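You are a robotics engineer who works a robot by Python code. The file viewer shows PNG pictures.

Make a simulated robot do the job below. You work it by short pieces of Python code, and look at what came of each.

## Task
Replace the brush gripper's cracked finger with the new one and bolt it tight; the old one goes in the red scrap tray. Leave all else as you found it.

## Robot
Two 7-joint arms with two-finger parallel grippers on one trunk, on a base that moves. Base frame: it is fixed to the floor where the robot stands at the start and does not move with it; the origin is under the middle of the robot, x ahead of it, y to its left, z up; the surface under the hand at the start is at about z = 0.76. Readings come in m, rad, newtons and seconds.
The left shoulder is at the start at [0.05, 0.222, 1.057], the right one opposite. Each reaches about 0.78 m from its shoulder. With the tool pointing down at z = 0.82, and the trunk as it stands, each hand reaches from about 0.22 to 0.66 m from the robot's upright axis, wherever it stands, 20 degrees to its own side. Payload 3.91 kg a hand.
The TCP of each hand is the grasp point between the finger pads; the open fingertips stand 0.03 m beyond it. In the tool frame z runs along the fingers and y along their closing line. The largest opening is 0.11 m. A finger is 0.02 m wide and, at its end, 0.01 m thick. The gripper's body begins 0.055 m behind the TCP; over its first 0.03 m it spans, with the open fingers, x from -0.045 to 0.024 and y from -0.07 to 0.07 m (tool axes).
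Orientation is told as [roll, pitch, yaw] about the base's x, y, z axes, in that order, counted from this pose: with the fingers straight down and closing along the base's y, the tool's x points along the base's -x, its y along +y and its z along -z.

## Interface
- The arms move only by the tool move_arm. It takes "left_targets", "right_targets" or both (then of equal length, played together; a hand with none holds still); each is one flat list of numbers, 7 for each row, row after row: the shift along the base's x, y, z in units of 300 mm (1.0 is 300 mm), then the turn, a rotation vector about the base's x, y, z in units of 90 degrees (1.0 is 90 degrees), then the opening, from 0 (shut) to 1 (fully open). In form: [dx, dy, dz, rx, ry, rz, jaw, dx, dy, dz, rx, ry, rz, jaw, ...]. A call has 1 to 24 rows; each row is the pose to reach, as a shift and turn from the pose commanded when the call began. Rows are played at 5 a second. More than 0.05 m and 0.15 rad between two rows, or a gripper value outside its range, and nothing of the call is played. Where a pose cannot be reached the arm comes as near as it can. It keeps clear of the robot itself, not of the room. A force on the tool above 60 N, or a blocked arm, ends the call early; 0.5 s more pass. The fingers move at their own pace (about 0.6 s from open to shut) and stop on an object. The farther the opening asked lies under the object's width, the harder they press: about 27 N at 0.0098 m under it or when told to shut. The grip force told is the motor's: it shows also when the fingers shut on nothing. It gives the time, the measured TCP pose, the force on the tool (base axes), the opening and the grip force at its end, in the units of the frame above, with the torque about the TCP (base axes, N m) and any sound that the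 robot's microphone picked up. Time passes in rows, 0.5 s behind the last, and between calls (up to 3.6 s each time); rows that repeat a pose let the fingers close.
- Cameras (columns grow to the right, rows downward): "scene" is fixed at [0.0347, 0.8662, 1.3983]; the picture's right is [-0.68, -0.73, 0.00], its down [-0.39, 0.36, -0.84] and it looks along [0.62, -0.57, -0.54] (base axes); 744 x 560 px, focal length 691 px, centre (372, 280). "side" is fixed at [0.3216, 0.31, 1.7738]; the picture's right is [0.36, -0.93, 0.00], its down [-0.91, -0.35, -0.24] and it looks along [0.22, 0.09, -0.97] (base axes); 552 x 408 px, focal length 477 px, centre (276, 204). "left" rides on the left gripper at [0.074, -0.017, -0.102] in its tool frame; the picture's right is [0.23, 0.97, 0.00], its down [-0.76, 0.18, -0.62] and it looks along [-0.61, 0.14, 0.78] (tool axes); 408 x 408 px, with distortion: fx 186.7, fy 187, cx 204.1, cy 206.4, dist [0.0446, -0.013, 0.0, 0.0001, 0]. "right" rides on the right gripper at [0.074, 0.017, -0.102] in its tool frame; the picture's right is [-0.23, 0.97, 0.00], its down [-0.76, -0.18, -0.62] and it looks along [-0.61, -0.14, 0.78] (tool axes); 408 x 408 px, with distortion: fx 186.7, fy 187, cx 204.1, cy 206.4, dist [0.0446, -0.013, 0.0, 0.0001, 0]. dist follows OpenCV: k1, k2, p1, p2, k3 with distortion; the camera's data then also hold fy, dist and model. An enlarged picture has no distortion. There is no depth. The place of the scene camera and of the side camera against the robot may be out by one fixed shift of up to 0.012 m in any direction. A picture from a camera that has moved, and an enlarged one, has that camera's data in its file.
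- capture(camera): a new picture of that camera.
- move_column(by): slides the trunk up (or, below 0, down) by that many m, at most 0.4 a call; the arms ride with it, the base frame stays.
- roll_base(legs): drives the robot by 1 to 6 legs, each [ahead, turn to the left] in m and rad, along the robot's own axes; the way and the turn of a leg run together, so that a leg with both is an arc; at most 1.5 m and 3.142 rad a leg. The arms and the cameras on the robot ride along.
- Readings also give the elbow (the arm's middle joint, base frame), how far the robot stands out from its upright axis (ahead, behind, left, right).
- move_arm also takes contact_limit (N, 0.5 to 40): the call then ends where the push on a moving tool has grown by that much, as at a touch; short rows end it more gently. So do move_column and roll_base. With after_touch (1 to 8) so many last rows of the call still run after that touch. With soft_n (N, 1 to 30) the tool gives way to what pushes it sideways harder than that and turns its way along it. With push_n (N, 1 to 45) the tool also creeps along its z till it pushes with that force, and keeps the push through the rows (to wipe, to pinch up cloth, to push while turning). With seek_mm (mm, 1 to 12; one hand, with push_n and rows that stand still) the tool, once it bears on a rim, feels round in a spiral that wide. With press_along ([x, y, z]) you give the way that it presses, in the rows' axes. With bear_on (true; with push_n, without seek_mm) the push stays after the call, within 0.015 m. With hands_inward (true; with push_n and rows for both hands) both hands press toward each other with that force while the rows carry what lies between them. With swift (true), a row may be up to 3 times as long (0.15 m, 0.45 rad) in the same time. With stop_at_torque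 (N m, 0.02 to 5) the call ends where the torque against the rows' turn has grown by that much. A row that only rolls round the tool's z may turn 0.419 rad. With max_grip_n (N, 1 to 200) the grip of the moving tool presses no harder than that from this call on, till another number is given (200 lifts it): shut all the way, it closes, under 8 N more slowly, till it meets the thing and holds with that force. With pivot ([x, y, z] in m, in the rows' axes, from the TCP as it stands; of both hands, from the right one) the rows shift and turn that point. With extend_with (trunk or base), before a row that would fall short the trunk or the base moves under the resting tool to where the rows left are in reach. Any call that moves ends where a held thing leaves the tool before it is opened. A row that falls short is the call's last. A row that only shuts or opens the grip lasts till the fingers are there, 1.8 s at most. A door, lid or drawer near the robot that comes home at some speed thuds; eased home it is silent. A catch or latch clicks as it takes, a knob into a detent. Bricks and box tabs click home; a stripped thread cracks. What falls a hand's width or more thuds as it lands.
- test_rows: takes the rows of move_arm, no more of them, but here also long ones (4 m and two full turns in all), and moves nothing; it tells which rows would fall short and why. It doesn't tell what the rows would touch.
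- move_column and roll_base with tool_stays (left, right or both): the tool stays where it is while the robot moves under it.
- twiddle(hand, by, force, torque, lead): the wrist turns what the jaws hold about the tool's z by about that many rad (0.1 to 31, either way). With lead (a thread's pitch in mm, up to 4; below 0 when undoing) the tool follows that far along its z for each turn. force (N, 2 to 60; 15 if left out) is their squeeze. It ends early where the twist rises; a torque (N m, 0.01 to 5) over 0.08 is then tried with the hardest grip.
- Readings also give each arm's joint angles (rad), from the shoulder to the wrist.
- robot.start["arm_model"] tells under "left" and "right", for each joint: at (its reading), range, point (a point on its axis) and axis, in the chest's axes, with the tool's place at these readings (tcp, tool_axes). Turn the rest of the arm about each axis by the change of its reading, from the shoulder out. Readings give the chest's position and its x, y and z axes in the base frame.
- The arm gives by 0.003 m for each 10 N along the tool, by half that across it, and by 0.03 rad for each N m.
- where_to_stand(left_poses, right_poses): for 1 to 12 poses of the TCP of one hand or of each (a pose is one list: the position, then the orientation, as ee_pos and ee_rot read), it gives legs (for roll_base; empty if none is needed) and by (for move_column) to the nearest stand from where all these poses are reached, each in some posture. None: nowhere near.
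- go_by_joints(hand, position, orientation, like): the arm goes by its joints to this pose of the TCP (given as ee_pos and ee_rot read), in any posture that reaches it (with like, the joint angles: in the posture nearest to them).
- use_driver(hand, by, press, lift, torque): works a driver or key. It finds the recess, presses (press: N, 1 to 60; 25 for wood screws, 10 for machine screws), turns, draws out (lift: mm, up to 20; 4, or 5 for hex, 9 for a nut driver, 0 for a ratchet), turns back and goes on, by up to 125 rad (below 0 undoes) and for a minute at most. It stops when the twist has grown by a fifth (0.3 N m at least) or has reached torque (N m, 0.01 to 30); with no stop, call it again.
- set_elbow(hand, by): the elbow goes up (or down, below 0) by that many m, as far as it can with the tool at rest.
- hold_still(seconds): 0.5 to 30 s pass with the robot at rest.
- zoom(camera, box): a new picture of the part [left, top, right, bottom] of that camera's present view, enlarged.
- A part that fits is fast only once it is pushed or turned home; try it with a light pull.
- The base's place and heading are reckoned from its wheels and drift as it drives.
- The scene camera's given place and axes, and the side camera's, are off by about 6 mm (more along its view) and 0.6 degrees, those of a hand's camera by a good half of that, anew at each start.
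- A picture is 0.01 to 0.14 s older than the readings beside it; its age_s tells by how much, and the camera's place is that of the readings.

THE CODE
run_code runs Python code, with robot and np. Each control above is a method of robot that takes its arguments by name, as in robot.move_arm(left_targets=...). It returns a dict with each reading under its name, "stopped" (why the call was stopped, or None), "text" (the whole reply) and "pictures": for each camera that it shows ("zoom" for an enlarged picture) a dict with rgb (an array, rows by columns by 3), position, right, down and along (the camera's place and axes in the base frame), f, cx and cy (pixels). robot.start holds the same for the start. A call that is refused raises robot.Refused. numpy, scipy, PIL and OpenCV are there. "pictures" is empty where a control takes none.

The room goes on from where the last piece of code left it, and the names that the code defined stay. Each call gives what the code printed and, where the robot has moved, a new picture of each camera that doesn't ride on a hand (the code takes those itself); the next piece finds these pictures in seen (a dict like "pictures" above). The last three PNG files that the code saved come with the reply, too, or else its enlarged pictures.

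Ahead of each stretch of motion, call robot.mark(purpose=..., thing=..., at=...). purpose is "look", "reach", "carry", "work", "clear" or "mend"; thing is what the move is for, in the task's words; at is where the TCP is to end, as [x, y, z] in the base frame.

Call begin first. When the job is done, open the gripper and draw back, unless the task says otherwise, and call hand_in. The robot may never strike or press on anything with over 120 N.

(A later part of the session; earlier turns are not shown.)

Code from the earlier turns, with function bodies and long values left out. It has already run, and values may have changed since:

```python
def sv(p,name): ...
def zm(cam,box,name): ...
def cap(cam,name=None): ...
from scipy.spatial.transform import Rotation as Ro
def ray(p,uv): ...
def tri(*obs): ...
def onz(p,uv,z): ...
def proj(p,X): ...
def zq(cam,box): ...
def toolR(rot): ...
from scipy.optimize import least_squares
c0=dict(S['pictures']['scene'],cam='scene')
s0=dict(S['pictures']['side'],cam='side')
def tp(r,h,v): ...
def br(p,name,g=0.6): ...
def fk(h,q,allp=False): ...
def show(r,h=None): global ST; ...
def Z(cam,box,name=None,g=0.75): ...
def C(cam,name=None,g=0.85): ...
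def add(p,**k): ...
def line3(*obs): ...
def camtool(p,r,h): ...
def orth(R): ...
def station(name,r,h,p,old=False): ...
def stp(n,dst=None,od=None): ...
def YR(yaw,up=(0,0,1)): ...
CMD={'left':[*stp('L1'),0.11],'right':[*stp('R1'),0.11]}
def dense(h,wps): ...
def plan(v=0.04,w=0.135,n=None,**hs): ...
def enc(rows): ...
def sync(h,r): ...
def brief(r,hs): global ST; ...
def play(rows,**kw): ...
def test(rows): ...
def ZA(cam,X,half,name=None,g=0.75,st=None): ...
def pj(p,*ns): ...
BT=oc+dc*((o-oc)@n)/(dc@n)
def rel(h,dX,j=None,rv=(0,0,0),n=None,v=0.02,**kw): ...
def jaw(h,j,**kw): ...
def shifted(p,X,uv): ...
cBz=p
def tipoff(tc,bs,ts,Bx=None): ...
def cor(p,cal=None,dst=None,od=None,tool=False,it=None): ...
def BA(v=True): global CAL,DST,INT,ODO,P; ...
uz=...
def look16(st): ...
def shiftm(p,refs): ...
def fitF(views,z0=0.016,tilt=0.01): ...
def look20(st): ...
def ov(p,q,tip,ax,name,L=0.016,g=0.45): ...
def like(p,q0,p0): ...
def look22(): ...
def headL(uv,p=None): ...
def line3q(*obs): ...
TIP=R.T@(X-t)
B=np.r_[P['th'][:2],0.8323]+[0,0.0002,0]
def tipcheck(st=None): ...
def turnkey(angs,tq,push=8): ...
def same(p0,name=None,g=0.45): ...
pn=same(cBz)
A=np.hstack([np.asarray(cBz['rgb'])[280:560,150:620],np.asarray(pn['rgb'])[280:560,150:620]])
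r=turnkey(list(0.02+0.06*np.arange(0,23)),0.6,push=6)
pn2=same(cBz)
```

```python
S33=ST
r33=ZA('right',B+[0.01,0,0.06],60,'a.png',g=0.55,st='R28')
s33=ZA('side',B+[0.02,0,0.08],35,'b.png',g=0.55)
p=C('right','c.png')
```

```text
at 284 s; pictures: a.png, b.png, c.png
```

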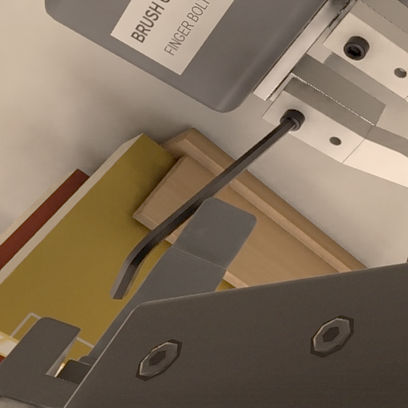

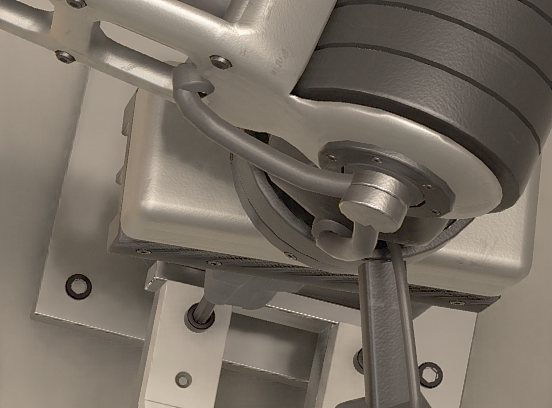

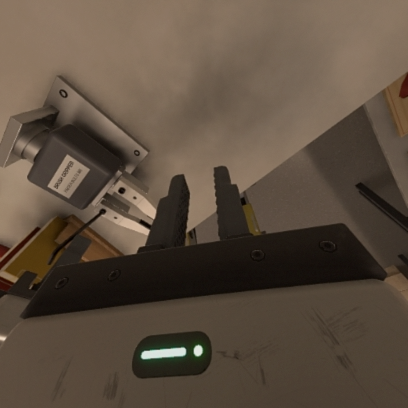

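```python
l33=ZA('left',B+[0,0,0.012],18,'a.png',g=0.5,st='L33')
r34=ZA('right',B+[0.016,0.012,0.08],26,'b.png',g=0.5,st='R28')
s34=ZA('side',B+[0,0,0.01],8,'c.png',g=0.5)
```

```text
at 284 s; pictures: a.png, b.png, c.png
```

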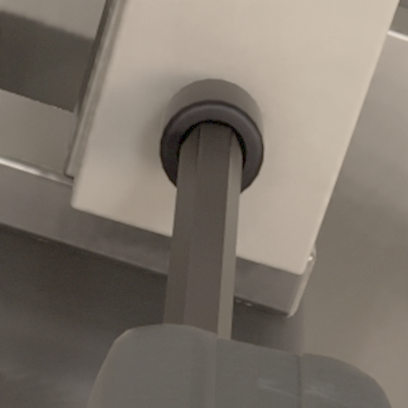

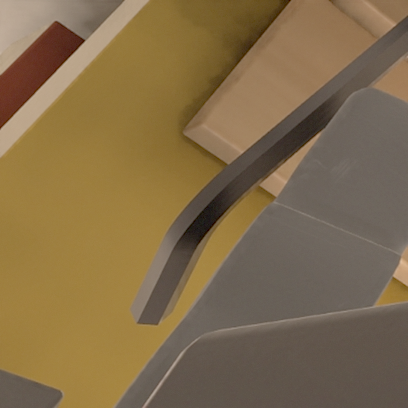

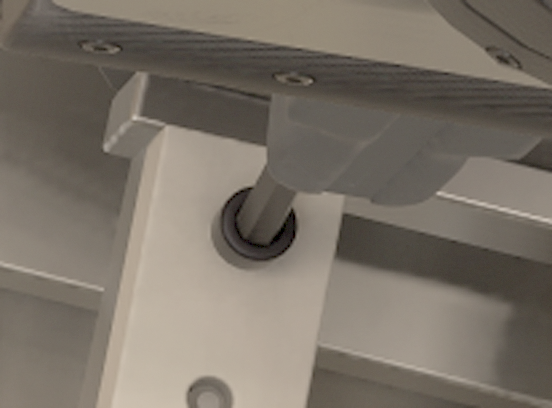

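```python
qr0=shifted(r33,B,(291.5,123));qr=like(r34,qr0,r33);ql=shifted(l33,B,(212.5,151));qs=shifted(s34,B,(259,224))
LA=line3q((qr,(400,42),(235,180)),(qr0,(290,125),(200,198)),(ql,(210,160),(198,325)),(qs,(257,228),(281,180)))
u=LA[1]*np.sign(LA[1][2]);print(u,np.degrees(np.arccos(u[2])),np.degrees(np.arctan2(u[1],u[0])))
X0=LA[0]+u*(B[2]-LA[0][2])/u[2];print('at head',X0-B)
# corner: long axis meets plane of short arm
o,d1=ray(qr,(148,315));_,d2=ray(qr,(176,250));n=np.cross(d1,d2);n/=np.linalg.norm(n)
KC=X0+u*((o-X0)@n)/(u@n);sa=np.cross(n,u);sa/=np.linalg.norm(sa);sa*=np.sign(sa[1])
print('corner',KC,(KC-X0)@u,'short',sa,np.degrees(np.arctan2(sa[1],sa[0])),proj(qr,KC+sa*0.0325))
t,R=stp('L33')
for X in(X0+u*0.058,KC,KC+sa*0.015,KC+sa*0.0325):print(R.T@(X-t))
```

```text
[0.2079 0.0706 0.9756] 12.681246727861913 18.75214806221455
at head [-0.0001 -0.0001  0.    ]
corner [0.6151 0.19   0.9191] 0.08893720155852883 short [-0.2606  0.9653 -0.0143] 105.10936613587872 [150.7294 308.6639]
[-0.0134 -0.0007  0.0323]
[-0.02   -0.      0.0021]
[-0.0191  0.0149  0.0022]
[-0.0181  0.0324  0.0024]
at 284 s; pictures: none, as the robot has not moved
```

```python
Rk=np.stack([-sa,np.cross(-u,-sa),-u],1);Rk=orth(Rk)
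TG=KC+u*0.003+sa*0.007
t,R,_=CMD['left'];CMD['left'][2]=0
a=plan(v=0.015,left=[(t+[-0.006,-0.001,0.012],R,0.0),(t+[-0.008,-0.001,0.042],YR(30),0.02),(TG+u*0.044+[-0.012,-0.004,0.004],YR(85,(0.12,0.04,1)),0.03),(TG+u*0.042,Rk,0.03)]);test(a)
print(a['left'][:6])
robot.mark(purpose='mend',thing='hex key',at=TG.tolist())
r=play(a)
l35=ZA('left',KC-u*0.02+sa*0.005,55,'a.png',g=0.55,st='L35')
r35=ZA('right',B+[0.01,0,0.06],60,'b.png',g=0.55,st='R28')
```

```text
{'left': 16} every row is in reach
[[-0.0027 -0.0005  0.005   0.      0.      0.      0.    ]
 [-0.0063 -0.001   0.0156  0.0001 -0.      0.0031  0.0003]
 [-0.0074 -0.001   0.0298  0.0017 -0.0009  0.0821  0.0065]
 [-0.0079 -0.001   0.0386  0.0047 -0.0021  0.2107  0.0152]
 [-0.008  -0.001   0.0423  0.008  -0.0024  0.3392  0.0204]
 [-0.007  -0.0005  0.0438  0.0117  0.0024  0.4676  0.0228]]
left pos [0.6231, 0.1988, 0.9631] cmd [0.6226 0.1999 0.9629] rot [0.224, 0.016, 1.828] F [0.2, 0.0, 0.5] T [-0.01, -0.01, 0.01] grip 0.03 0.0 
   q [1.485, 0.588, -1.332, 1.775, -1.379, 1.728, 0.145] elbow [0.5985, 0.4851, 1.0907]
t 287.7 chest [0.213, 0.2016, 1.1088] ["left joints allow a turn about the tool's z of: [3.142, -2.967]", 'stops so far: 1']
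at 288 s; pictures: scene, side, a.png, b.png
```

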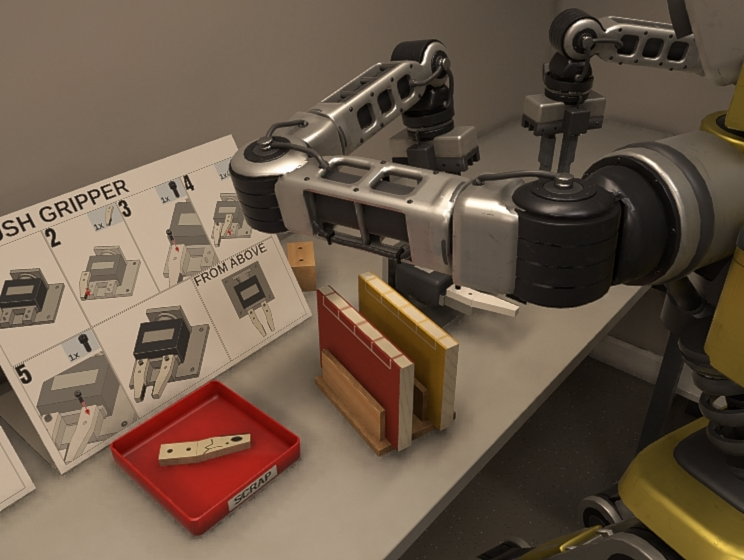

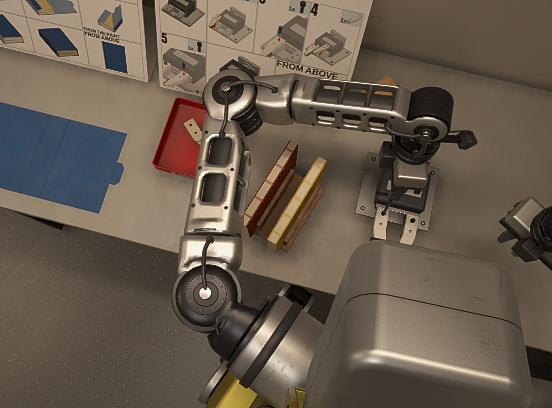

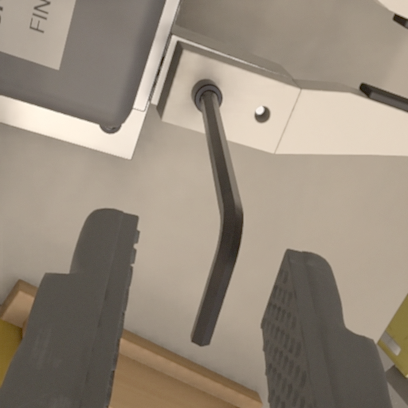

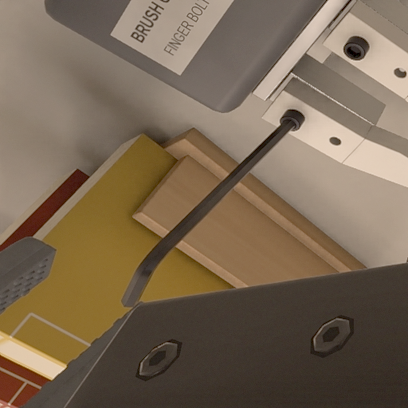

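```python
s35=ZA('side',B+[0.005,0.005,0.04],20,'a.png',g=0.5)
r36=ZA('right',B+[0.012,0.012,0.075],26,'b.png',g=0.5,st='R28')
qr0=shifted(r35,B,(291.5,123));ql=shifted(l35,B,(207.5,98))
t,R=stp('L35')
def fitK(views):
    def geo(x):
        u=np.array([x[0],x[1],1.]);u/=np.linalg.norm(u);s=np.array([np.cos(x[2]),np.sin(x[2]),0]);s-=u*(s@u);s/=np.linalg.norm(s);return u,s,B+u*x[3]
    def dist(q,A_,B_,uv):
        a_=proj(q,A_);b_=proj(q,B_);e=(b_-a_)/np.linalg.norm(b_-a_);w=np.array(uv)-a_;return e[0]*w[1]-e[1]*w[0]
    def res(x):
        u,s,Cn=geo(x);r=[(x[3]-0.089)/0.001]
        for q,lo,sh,en in views:
            r+=[dist(q,B,Cn,uv) for uv in lo]+[dist(q,Cn,Cn+s*0.03,uv) for uv in sh]
            if en:r+=list(proj(q,Cn+s*0.0325)-en)
        return r
    s_=least_squares(res,[0.15,0.07,1.8,0.089],x_scale=[.01,.01,.01,.001]);print(s_.x,s_.fun.round(1));return geo(s_.x)
u,sa,KC=fitK([(ql,[(220,155),(230,205)],[(226,255),(213,298)],(201,339)),(qr0,[(230,183),(168,243)],[(142,277)],(129,303))])
print(u,sa,KC,np.degrees(np.arccos(u[2])))
for X in(B,KC,KC+sa*0.0325):print(R.T@(X-t))
print(proj(cor(s35),B),proj(cor(s35),B+u*0.04),proj(cor(s35),KC))
```

```text
[0.1449 0.0507 1.8195 0.0903] [ 1.3 -0.5  0.1 -0.3  0.1  0.  -0.2  0.1  0.6 -0.1  0.2 -0.2]
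[0.1432 0.0501 0.9884] [-0.2481  0.9686 -0.0131] [0.6096 0.1883 0.9216] 8.726687301541018
[ 0.005  -0.0005  0.1342]
[0.0052 0.0061 0.0442]
[-0.0273  0.006   0.0441]
[246.3442 284.0211] [291.7385 207.1401] [354.2863 101.2076]
at 288 s; pictures: a.png, b.png
```

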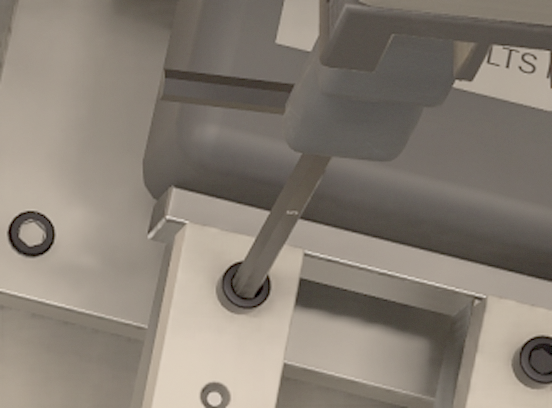

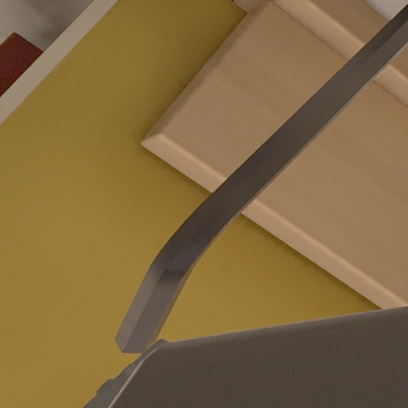

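```python
qs=shifted(s35,B,(246,285))
u,sa,KC=fitK([(ql,[(220,155),(230,205)],[(226,255),(213,298)],(201,339)),(qr0,[(230,183),(168,243)],[(142,277)],(129,303)),(qs,[(289,212),(317,162)],[(280,99)],(163,86))])
Rk=orth(np.stack([-sa,np.cross(-u,-sa),-u],1));TG=KC+u*0.003+sa*0.007
t,R=stp('L35');off=CMD['left'][0]-t;dR=CMD['left'][1]@R.T;print(off)
a=plan(v=0.012,left=[(TG+off+u*0.03,dR@Rk,0.028),(TG+off,dR@Rk,0.022)])
r=play(a,contact_limit=3)
l36=ZA('left',KC-u*0.03+sa*0.005,60,'a.png',g=0.55,st='L36')
r36=ZA('right',B+[0.008,0.008,0.065],30,'b.png',g=0.5,st='R28')
s36=ZA('side',B+[0.005,0.005,0.04],20,'c.png',g=0.5)
t,R=stp('L36')
for X in(B,KC,KC+sa*0.0325):print(R.T@(X-t),proj(cor(l36),X))
```

```text
[0.137  0.0626 1.8168 0.0894] [ 0.4 -0.8 -0.5  0.4  0.4 -0.2  0.5  0.9  2.1  2.   3.  -1.2  2.   2.1 -1.1  2.6 -1.3]
[-0.0008  0.002  -0.0003]
left pos [0.6076, 0.1969, 0.9225] cmd [0.6066 0.1983 0.9232] rot [0.147, 0.022, 1.827] F [0.6, -0.4, -0.7] T [0.02, -0.01, -0.01] grip 0.021 0.2 
   q [1.424, 0.602, -1.393, 1.895, -1.517, 1.646, 0.216] elbow [0.5968, 0.4922, 1.0753]
t 290.0 chest [0.213, 0.2017, 1.1088] ["left joints allow a turn about the tool's z of: [3.142, -2.793]", 'stops so far: 1']
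[0.0081 0.0003 0.0911] [209.0882  92.2237]
[0.0077 0.0002 0.0017] [208.8851 256.5553]
[-0.0248 -0.      0.0019] [173.0288 374.7705]
at 290 s; pictures: scene, side, a.png, b.png, c.png
```

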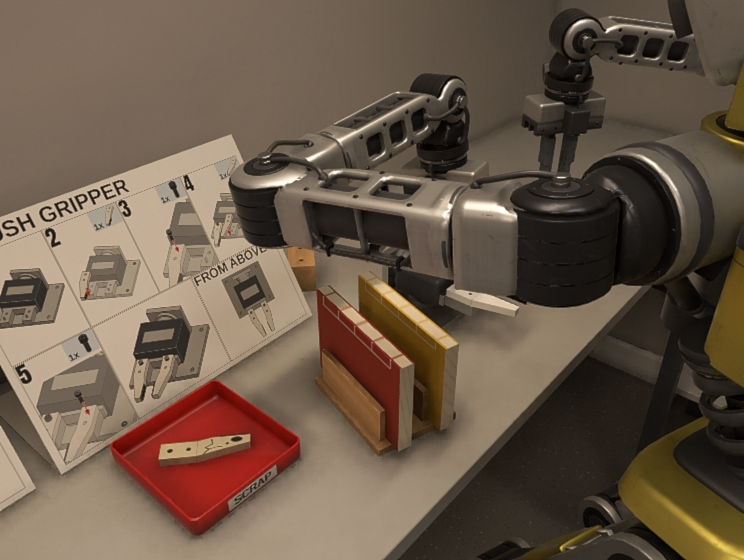

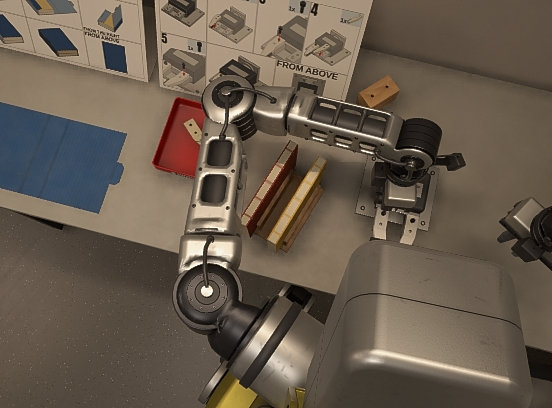

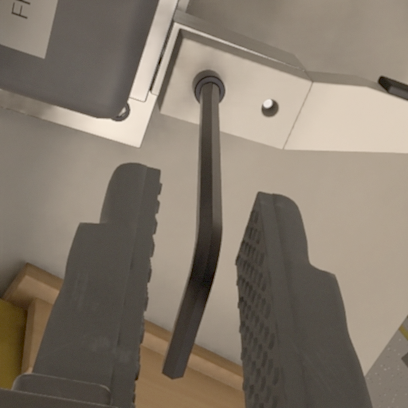

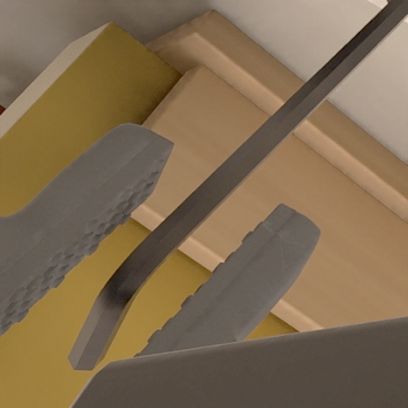

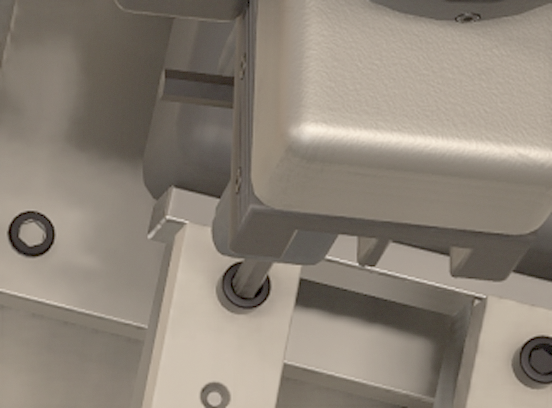

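```python
dX=R@np.array([0.0014,0,0])
r=play({'left':np.array([np.r_[dX,0,0,0,0.013],np.r_[dX,0,0,0,0]])})
Rm=toolR(r['left_ee_rot']);pv=B+[0,0,-0.002]-np.array(r['left_ee_pos'])
ax=np.cross(u,uz);rv=ax/np.linalg.norm(ax)*np.arccos(u[2])
pv=Rm@np.array([0.0078,0.0002,0.093])
rows=np.array([np.r_[pv-Ro.from_rotvec(rv*f).apply(pv),rv*f,0] for f in(0.08,0.25,0.45,0.65,0.85,1)])
r=play({'left':rows})
def lookK(st=None):
    a_=ZA('left',tp(ST,'left',(0.005,0,0.04)),50,'a.png',g=0.5,st=st);b_=ZA('right',B+[0,0.005,0.045],40,'b.png',g=0.5,st='R28');c_=ZA('side',B+[0.005,0.005,0.04],20,'c.png',g=0.5);return a_,b_,c_
kk=lookK('L37')
```

```text
left pos [0.6078, 0.1964, 0.9225] cmd [0.607  0.1969 0.9232] rot [0.149, 0.021, 1.826] F [-0.6, 1.6, -0.5] T [0.03, 0.12, -0.03] grip 0.0044 26.9 
   q [1.424, 0.6, -1.393, 1.888, -1.515, 1.649, 0.215] elbow [0.5973, 0.4911, 1.0761]
t 290.7 chest [0.2129, 0.2017, 1.1088] ["left joints allow a turn about the tool's z of: [3.142, -2.793]", 'stops so far: 1']
left pos [0.594, 0.1914, 0.9238] cmd [0.5944 0.1912 0.9245] rot [-0.001, 0.002, 1.826] F [-0.2, 0.7, -0.7] T [0.02, 0.04, 0.0] grip 0.0044 26.5 
   q [1.473, 0.555, -1.452, 1.99, -1.621, 1.665, 0.353] elbow [0.6049, 0.4771, 1.0871]
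t 292.2 chest [0.2123, 0.2019, 1.1117] ["left joints allow a turn about the tool's z of: [3.316, -2.618]", 'stops so far: 1']
at 292 s; pictures: scene, side, a.png, b.png, c.png
```

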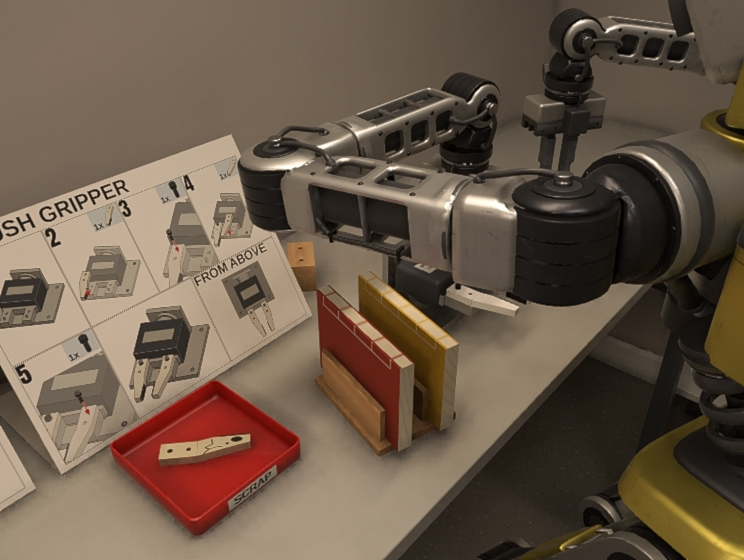

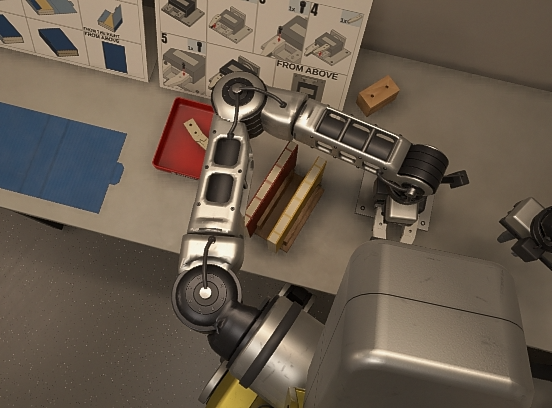

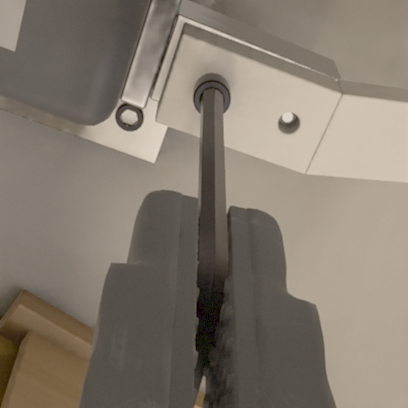

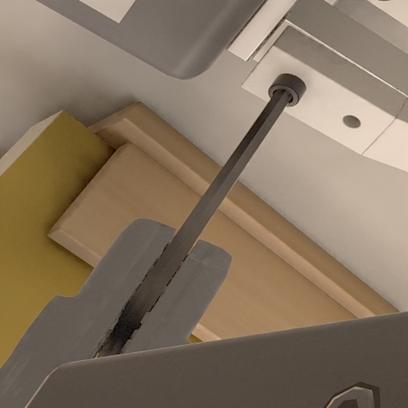

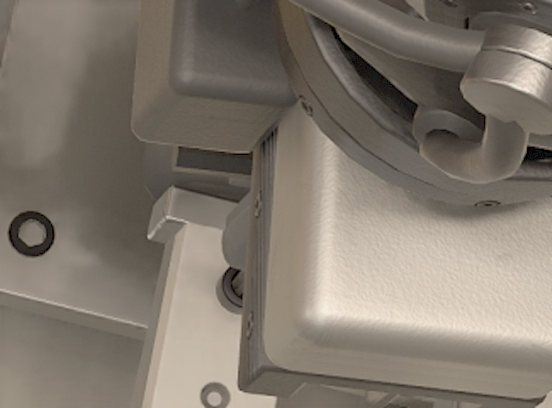

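```python
robot.mark(purpose='work',thing='finger bolt',at=[0.597,0.191,0.923])
def turn2(angs,tq,dz=0):
    pv=toolR(ST['left_ee_rot'])@np.array([0.0078,0.0,0.0]);pv[2]=0
    return play({'left':np.array([np.r_[pv-Ro.from_rotvec([0,0,-a_]).apply(pv)+[0,0,dz],0,0,-a_,0] for a_ in angs])},**({'stop_at_torque':tq} if tq else {}))
r=turn2(0.03*np.arange(1,11),0.4,dz=-0.0006)
kk=lookK()
```

```text
left pos [0.5971, 0.19, 0.9238] cmd [0.5971 0.19   0.9238] rot [-0.004, -0.001, 1.565] F [-0.7, 0.4, 0.0] T [-0.02, -0.04, 0.22] grip 0.0049 26.6 
   q [1.475, 0.553, -1.454, 1.984, -1.623, 1.665, 0.089] elbow [0.6026, 0.4782, 1.0874]
t 295.7 chest [0.2124, 0.2018, 1.1117] ["left joints allow a turn about the tool's z of: [2.967, -2.967]", 'stops so far: 1', 'stopped in row 10 (left hand): the torque grew by the amount asked; the commanded pose is now the measured one']
at 296 s; pictures: scene, side, a.png, b.png, c.png
```

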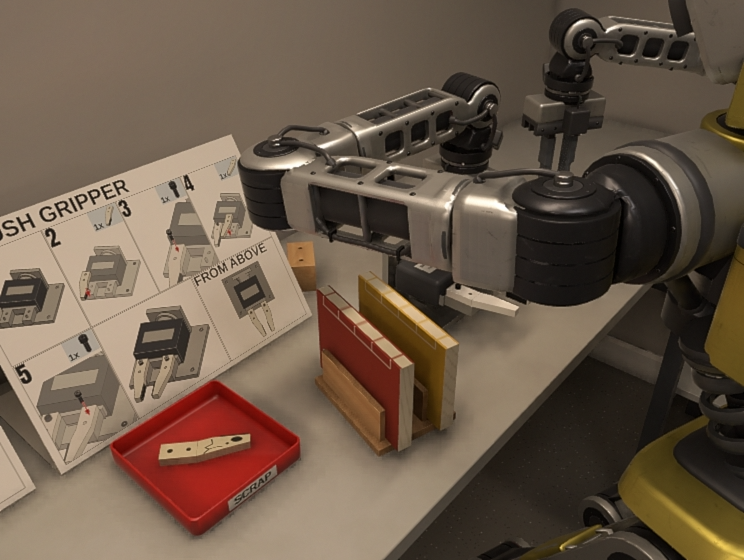

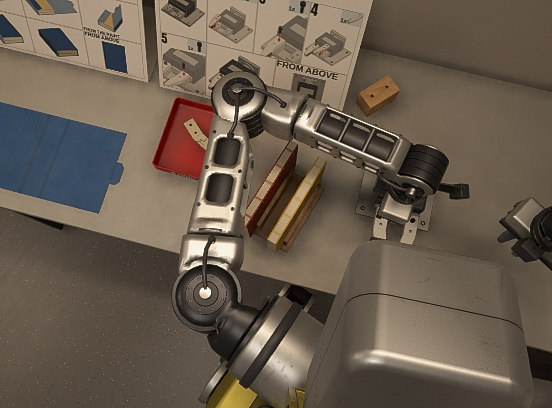

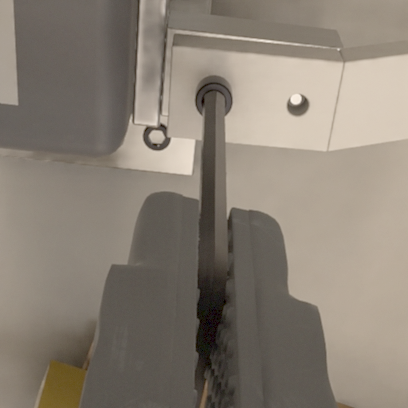

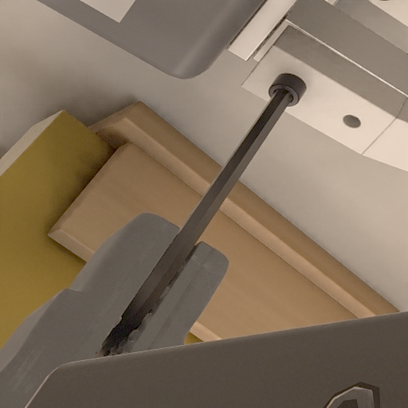

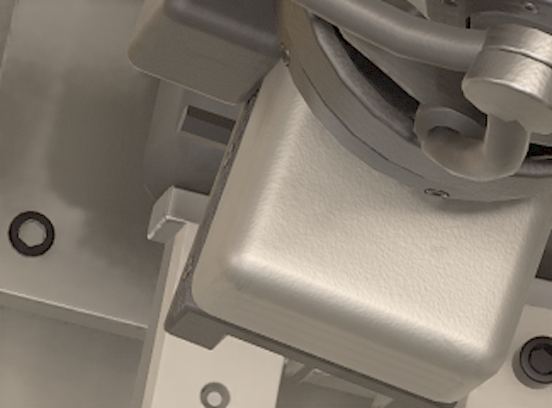

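```python
def shortang(p,a_,b_):
    v=onz(cor(p),a_,0.924)-onz(cor(p),b_,0.924);return np.degrees(np.arctan2(v[1],v[0]))
def endang(p,uv):
    v=onz(shifted(p,B,(246,285)),uv,0.9217)-B;return np.degrees(np.arctan2(v[1],v[0])),np.hypot(*v[:2])
print(endang(kk[2],(180,120)),endang(kk[2],(175,157)))
r=turn2([0.02,0.04,0.06,0.07,0.07,0.07],None)
kk=lookK()
```

```text
(np.float64(93.19774298885913), np.float64(0.03272590246112365)) (np.float64(105.50981529973905), np.float64(0.03248394158122882))
left pos [0.5973, 0.1902, 0.9238] cmd [0.5976 0.19   0.9238] rot [-0.009, 0.001, 1.5] F [-0.1, -0.2, 0.4] T [0.01, -0.05, 0.41] grip 0.005 26.9 
   q [1.477, 0.555, -1.456, 1.988, -1.628, 1.663, 0.026] elbow [0.6007, 0.4778, 1.0896]
t 296.9 chest [0.2124, 0.2018, 1.1117] ["left joints allow a turn about the tool's z of: [2.967, -2.967]", 'stops so far: 1']
at 297 s; pictures: scene, side, a.png, b.png, c.png
```

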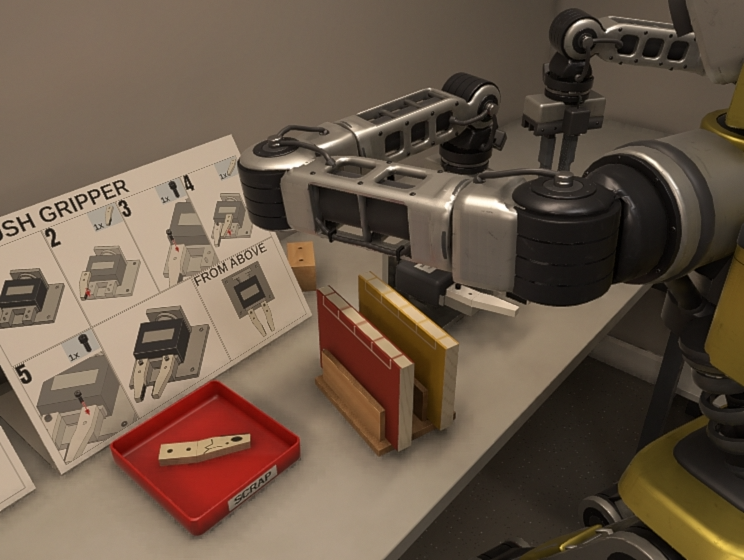

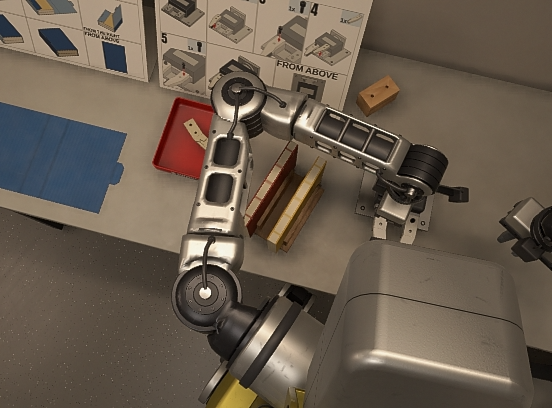

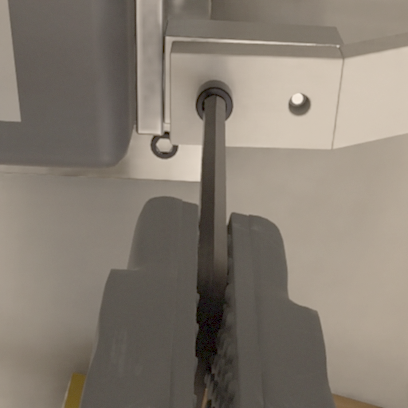

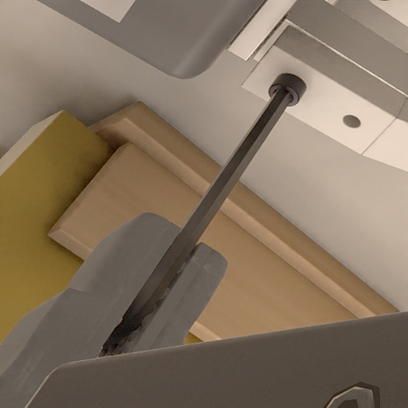

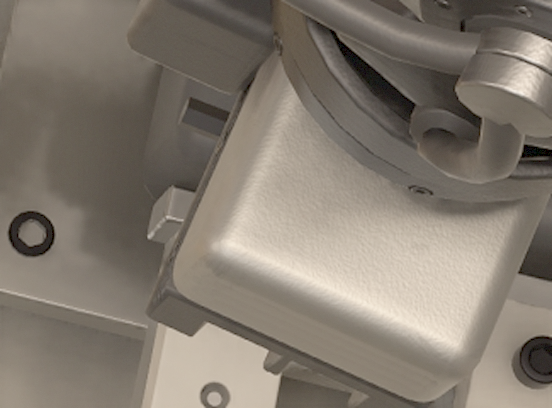

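```python
print(endang(kk[2],(182,110)))
r=turn2([0.025,0.05,0.075,0.10,0.10,0.10],None)
kk=lookK()
```

```text
(np.float64(89.86727242435131), np.float64(0.03293839829989238))
left pos [0.5976, 0.1913, 0.9254] cmd [0.5984 0.1899 0.9238] rot [-0.004, -0.006, 1.402] F [-0.8, 1.0, 0.2] T [-0.04, -0.12, 0.45] grip 0.0051 27.2 
   q [1.478, 0.55, -1.457, 1.976, -1.623, 1.667, -0.079] elbow [0.6022, 0.4755, 1.0887]
t 298.4 chest [0.2123, 0.2018, 1.1117] ["left joints allow a turn about the tool's z of: [2.793, -3.142]", 'stops so far: 1']
at 298 s; pictures: scene, side, a.png, b.png, c.png
```

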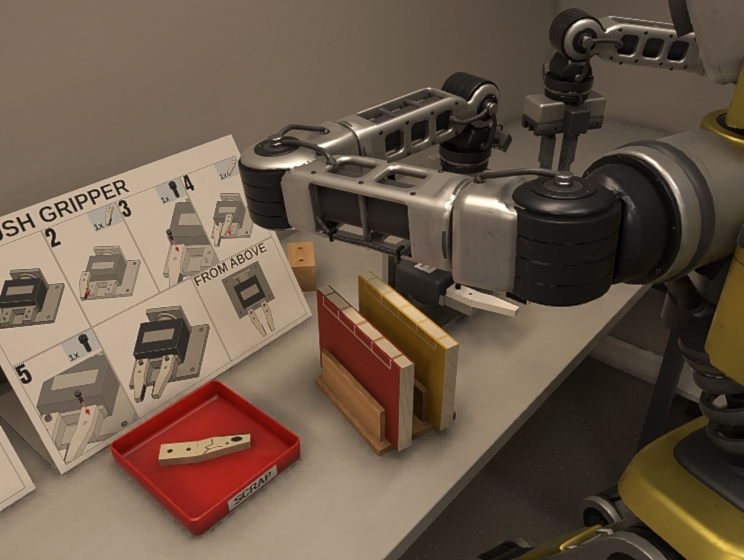

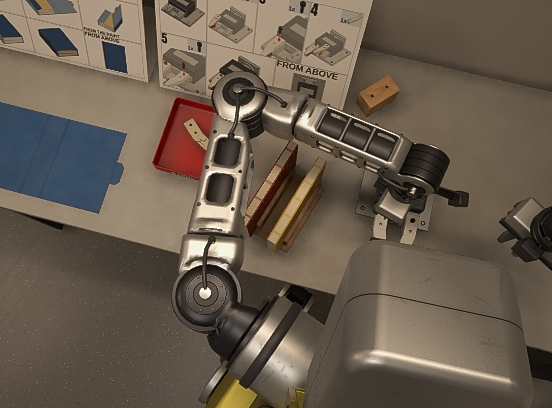

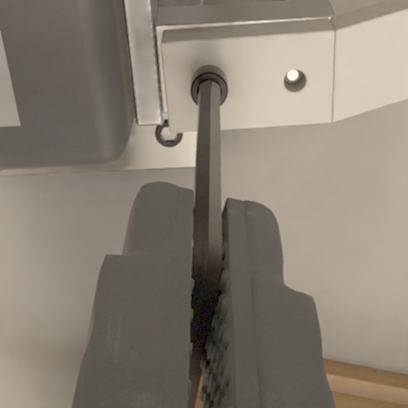

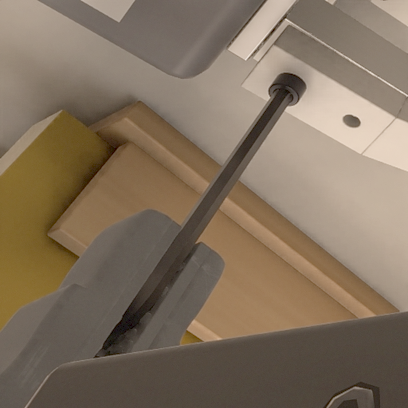

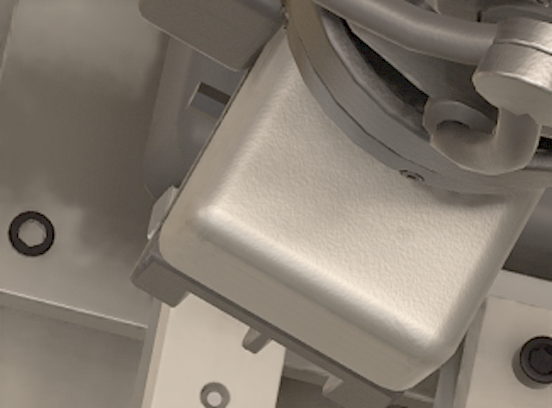

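```python
print(endang(kk[2],(191,93)))
r=turn2([0.03,0.06,0.09,0.12,0.15,0.15,0.15,0.15],None,dz=-0.0004)
kk=lookK()
```

```text
(np.float64(83.51771080344186), np.float64(0.032654852919106574))
left pos [0.5987, 0.1909, 0.9235] cmd [0.5996 0.1896 0.9234] rot [-0.012, -0.002, 1.254] F [-1.0, 0.5, 3.1] T [-0.05, -0.15, 0.47] grip 0.0059 26.5 
   q [1.478, 0.555, -1.457, 1.983, -1.632, 1.66, -0.225] elbow [0.6013, 0.4797, 1.0887]
t 300.1 chest [0.2121, 0.2018, 1.1117] ["left joints allow a turn about the tool's z of: [2.618, -3.316]", 'stops so far: 1']
at 300 s; pictures: scene, side, a.png, b.png, c.png
```

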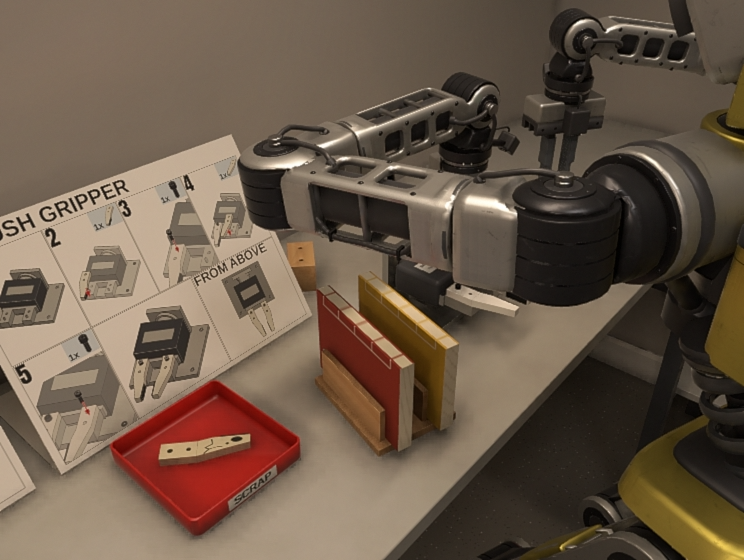

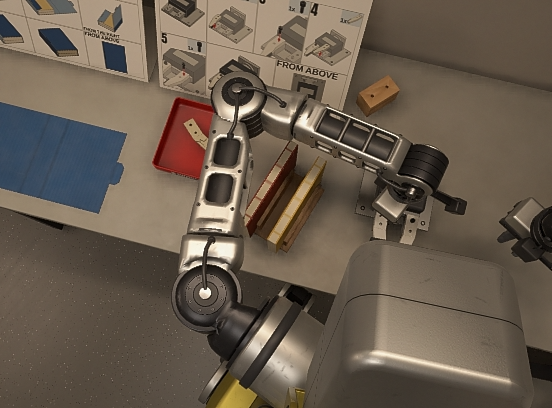

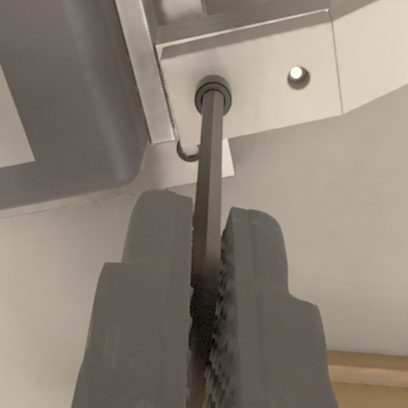

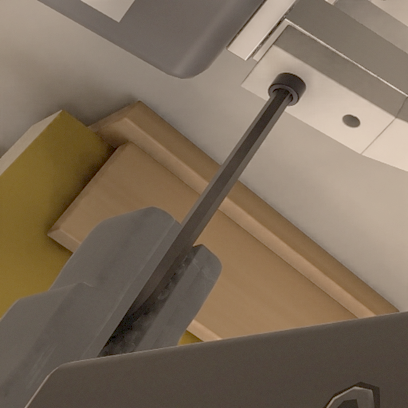

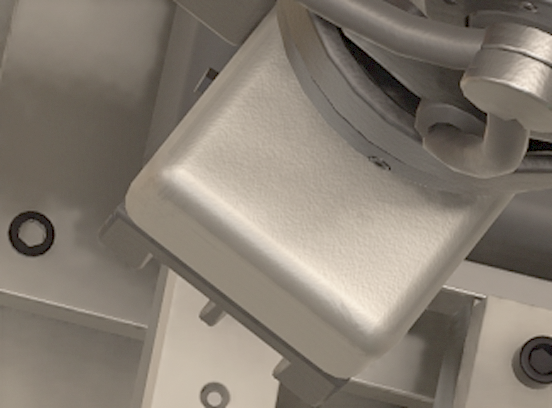

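```python
r=turn2([-0.05,-0.11,-0.16,-0.19],None)
robot.mark(purpose='carry',thing='hex key',at=[0.85,0.293,0.863])
r=rel('left',(0,0,0.025),j=0,n=5,contact_limit=10)
kk=lookK('L40')
for yw in(57,50,45,40):
    Rr=YR(yw);tt=np.r_[P['kh'][:2],0.863]-Rr@np.array([0.0075,0,0])
    E=np.array([Rr.T@(P['brd']+(BT-P['brd'])*f+k*np.array([0.0044,0.0005,-0.0024])-tt) for f in np.linspace(0.3,1,200) for k in(0,1)])
    def bd(lo,hi):return np.linalg.norm(np.maximum(0,np.maximum(np.array(lo)-E,E-np.array(hi))),axis=1).min()
    print(yw,bd([-.045,-.023,-.12],[0,.023,-.055]),bd([-.024,-.062,-.12],[.024,.062,-.055]))
```

```text
left pos [0.5959, 0.1901, 0.9242] cmd [0.5981 0.1899 0.9234] rot [-0.003, 0.001, 1.428] F [0.1, -0.6, -0.9] T [-0.01, -0.01, -0.01] grip 0.0046 26.6 
   q [1.471, 0.555, -1.45, 1.981, -1.625, 1.665, -0.052] elbow [0.6035, 0.4794, 1.086]
t 301.3 chest [0.2123, 0.2018, 1.1117] ["left joints allow a turn about the tool's z of: [2.793, -2.967]", 'stops so far: 1']
left pos [0.5972, 0.1901, 0.9471] cmd [0.5981 0.1899 0.9484] rot [-0.004, 0.001, 1.428] F [0.4, 0.0, 0.0] T [0.03, -0.01, -0.02] grip 0.0046 27.7 
   q [1.513, 0.55, -1.415, 1.976, -1.571, 1.705, -0.047] elbow [0.6029, 0.4759, 1.0994]
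t 303.0 chest [0.2124, 0.2017, 1.1117] ["left joints allow a turn about the tool's z of: [2.967, -2.967]", 'stops so far: 1']
57 0.002038320697862811 0.017804083920666253
50 0.004376615008477736 0.01392817457910078
45 0.006553908027924075 0.010849104217245904
40 0.009108392123583785 0.0075511185949649244
at 303 s; pictures: scene, side, a.png, b.png, c.png
```

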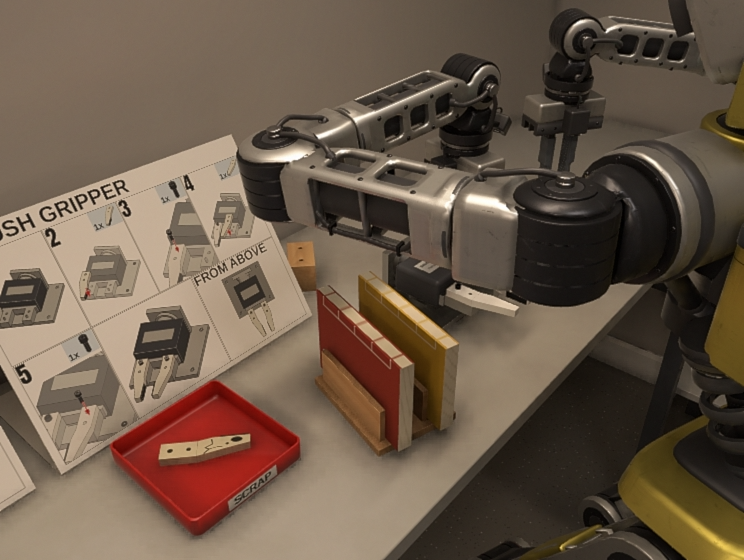

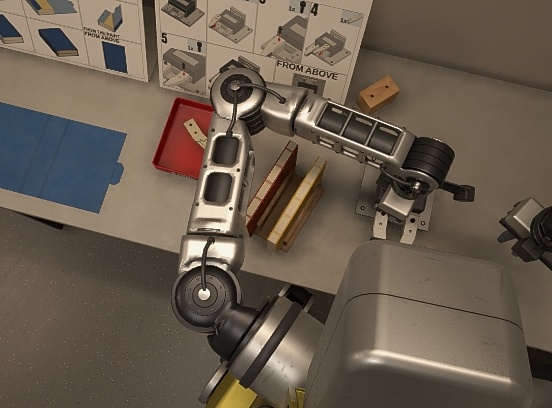

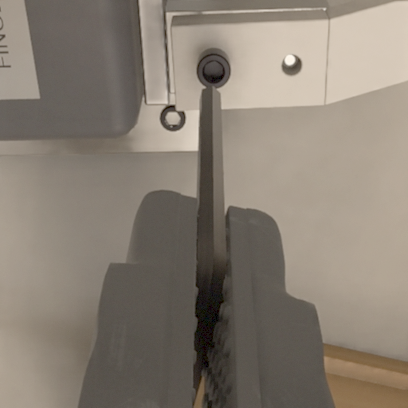

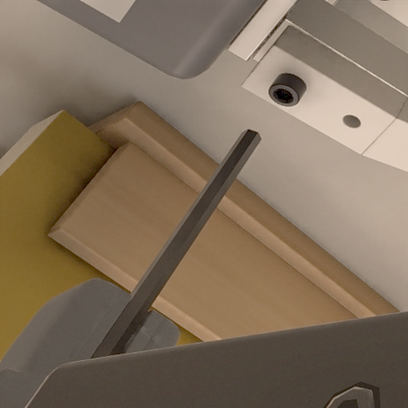

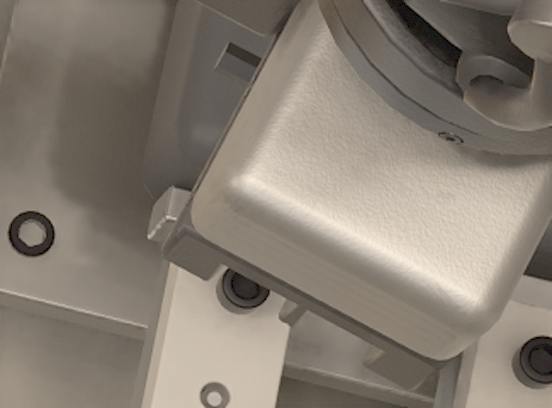

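```python
t,R=stp('L40')
X,e=tri((shifted(kk[0],B,(213.5,71)),(211,94)),(shifted(kk[1],B,(284,95)),(252,135)));TIP=R.T@(X-t);print(TIP,e)
Rk=YR(44);tg=P['kh']+[0,0,0.011]-Rk@TIP
dR=CMD['left'][1]@R.T
a=plan(v=0.032,left=[((0.63,0.20,0.962),YR(76),0),((0.80,0.27,0.962),YR(50),0),(tg+[-0.006,-0.002,0.02],YR(44),0),(tg+[-0.0005,0,0],dR@Rk,0)]);test(a)
r=play(a)
def lookH():
    return ZA('left',P['kh']+[0,0,0.004],14,'a.png',g=0.55),ZA('scene',P['kh']+[0,0,0.005],14,'b.png',g=0.55),ZA('side',P['kh']+[0,0,0.005],10,'c.png',g=0.55)
k1,k2,k3=lookH()
```

```text
[ 0.0059 -0.0015  0.094 ] [0.0004, 0.0004]
{'left': 11} every row is in reach
left pos [0.845, 0.2939, 0.9136] cmd [0.8475 0.2931 0.9141] rot [0.0, 0.001, 0.766] F [0.9, 0.5, 0.1] T [-0.02, 0.0, -0.02] grip 0.0046 27.1 
   q [1.501, 0.478, -1.442, 0.908, -1.677, 1.609, -1.709] elbow [0.6077, 0.4554, 1.093]
t 305.5 chest [0.2124, 0.2018, 1.1117] ["left joints allow a turn about the tool's z of: [1.222, -4.712]", 'stops so far: 1']
at 306 s; pictures: scene, side, a.png, b.png, c.png
```

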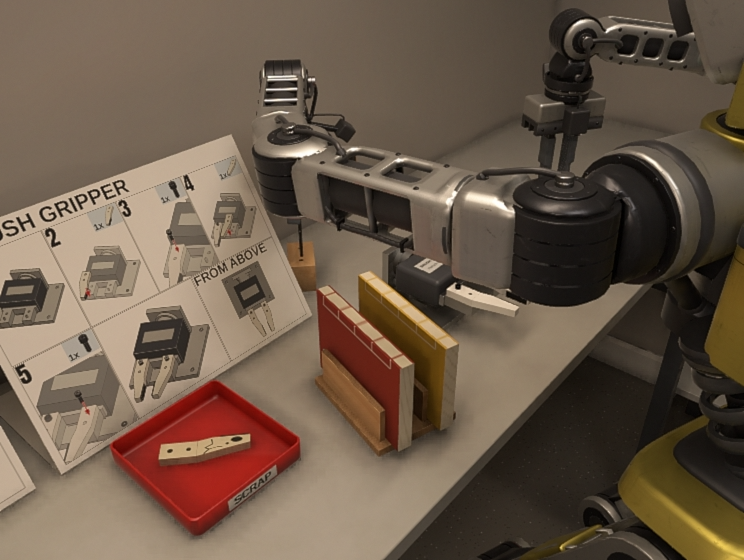

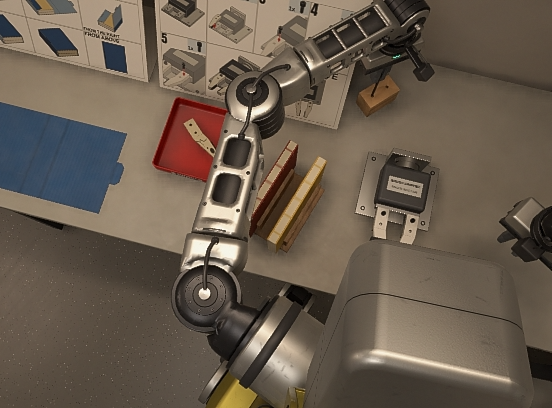

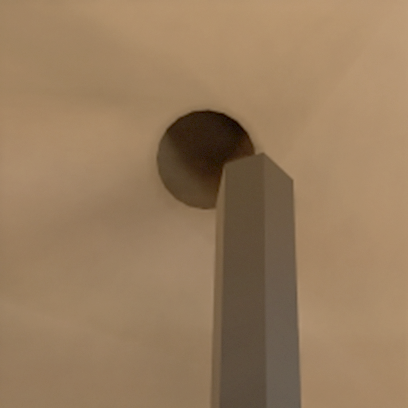

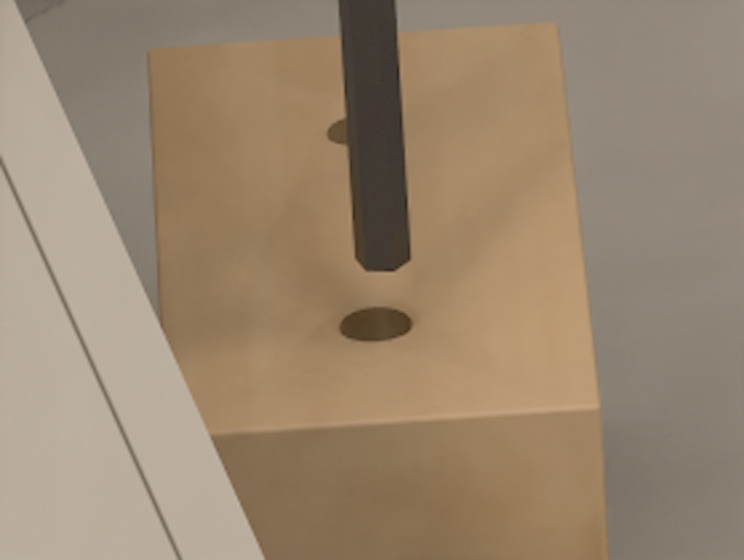

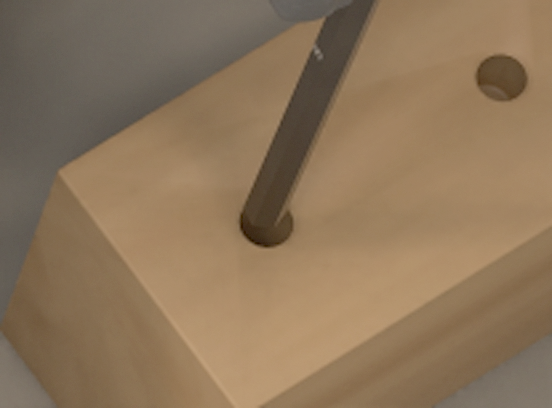

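```python
hs=[(206.5,159.5),(376,324),(267,222)]
o=tipoff((k1,k2,k3),hs,[(256,187),(383,259),(262,212)],P['kh'])
qq=[shifted(p,P['kh'],h) for p,h in zip((k1,k2,k3),hs)]
LA=line3q((qq[0],(256,187),(256,400)),(qq[1],(383,255),(368,5)),(qq[2],(262,212),(345,20)));ku=LA[1]/LA[1][2];print(ku)
r=rel('left',np.array([0,0,0.003])-o,j=0,n=3)
k1,k2,k3=lookH()
```

```text
tip-bolt [-0.0038  0.0011  0.0096] [0.0003, 0.0003, 0.0003]
[-0.0025 -0.0048  1.    ]
left pos [0.8513, 0.2932, 0.907] cmd [0.8513 0.292  0.9075] rot [0.0, 0.001, 0.766] F [-0.5, 0.3, 0.1] T [-0.03, -0.01, -0.01] grip 0.0046 27.0 
   q [1.494, 0.457, -1.445, 0.864, -1.681, 1.595, -1.73] elbow [0.6102, 0.4489, 1.0927]
t 306.4 chest [0.2124, 0.2018, 1.1117] ["left joints allow a turn about the tool's z of: [1.222, -4.712]", 'stops so far: 1']
at 306 s; pictures: scene, side, a.png, b.png, c.png
```

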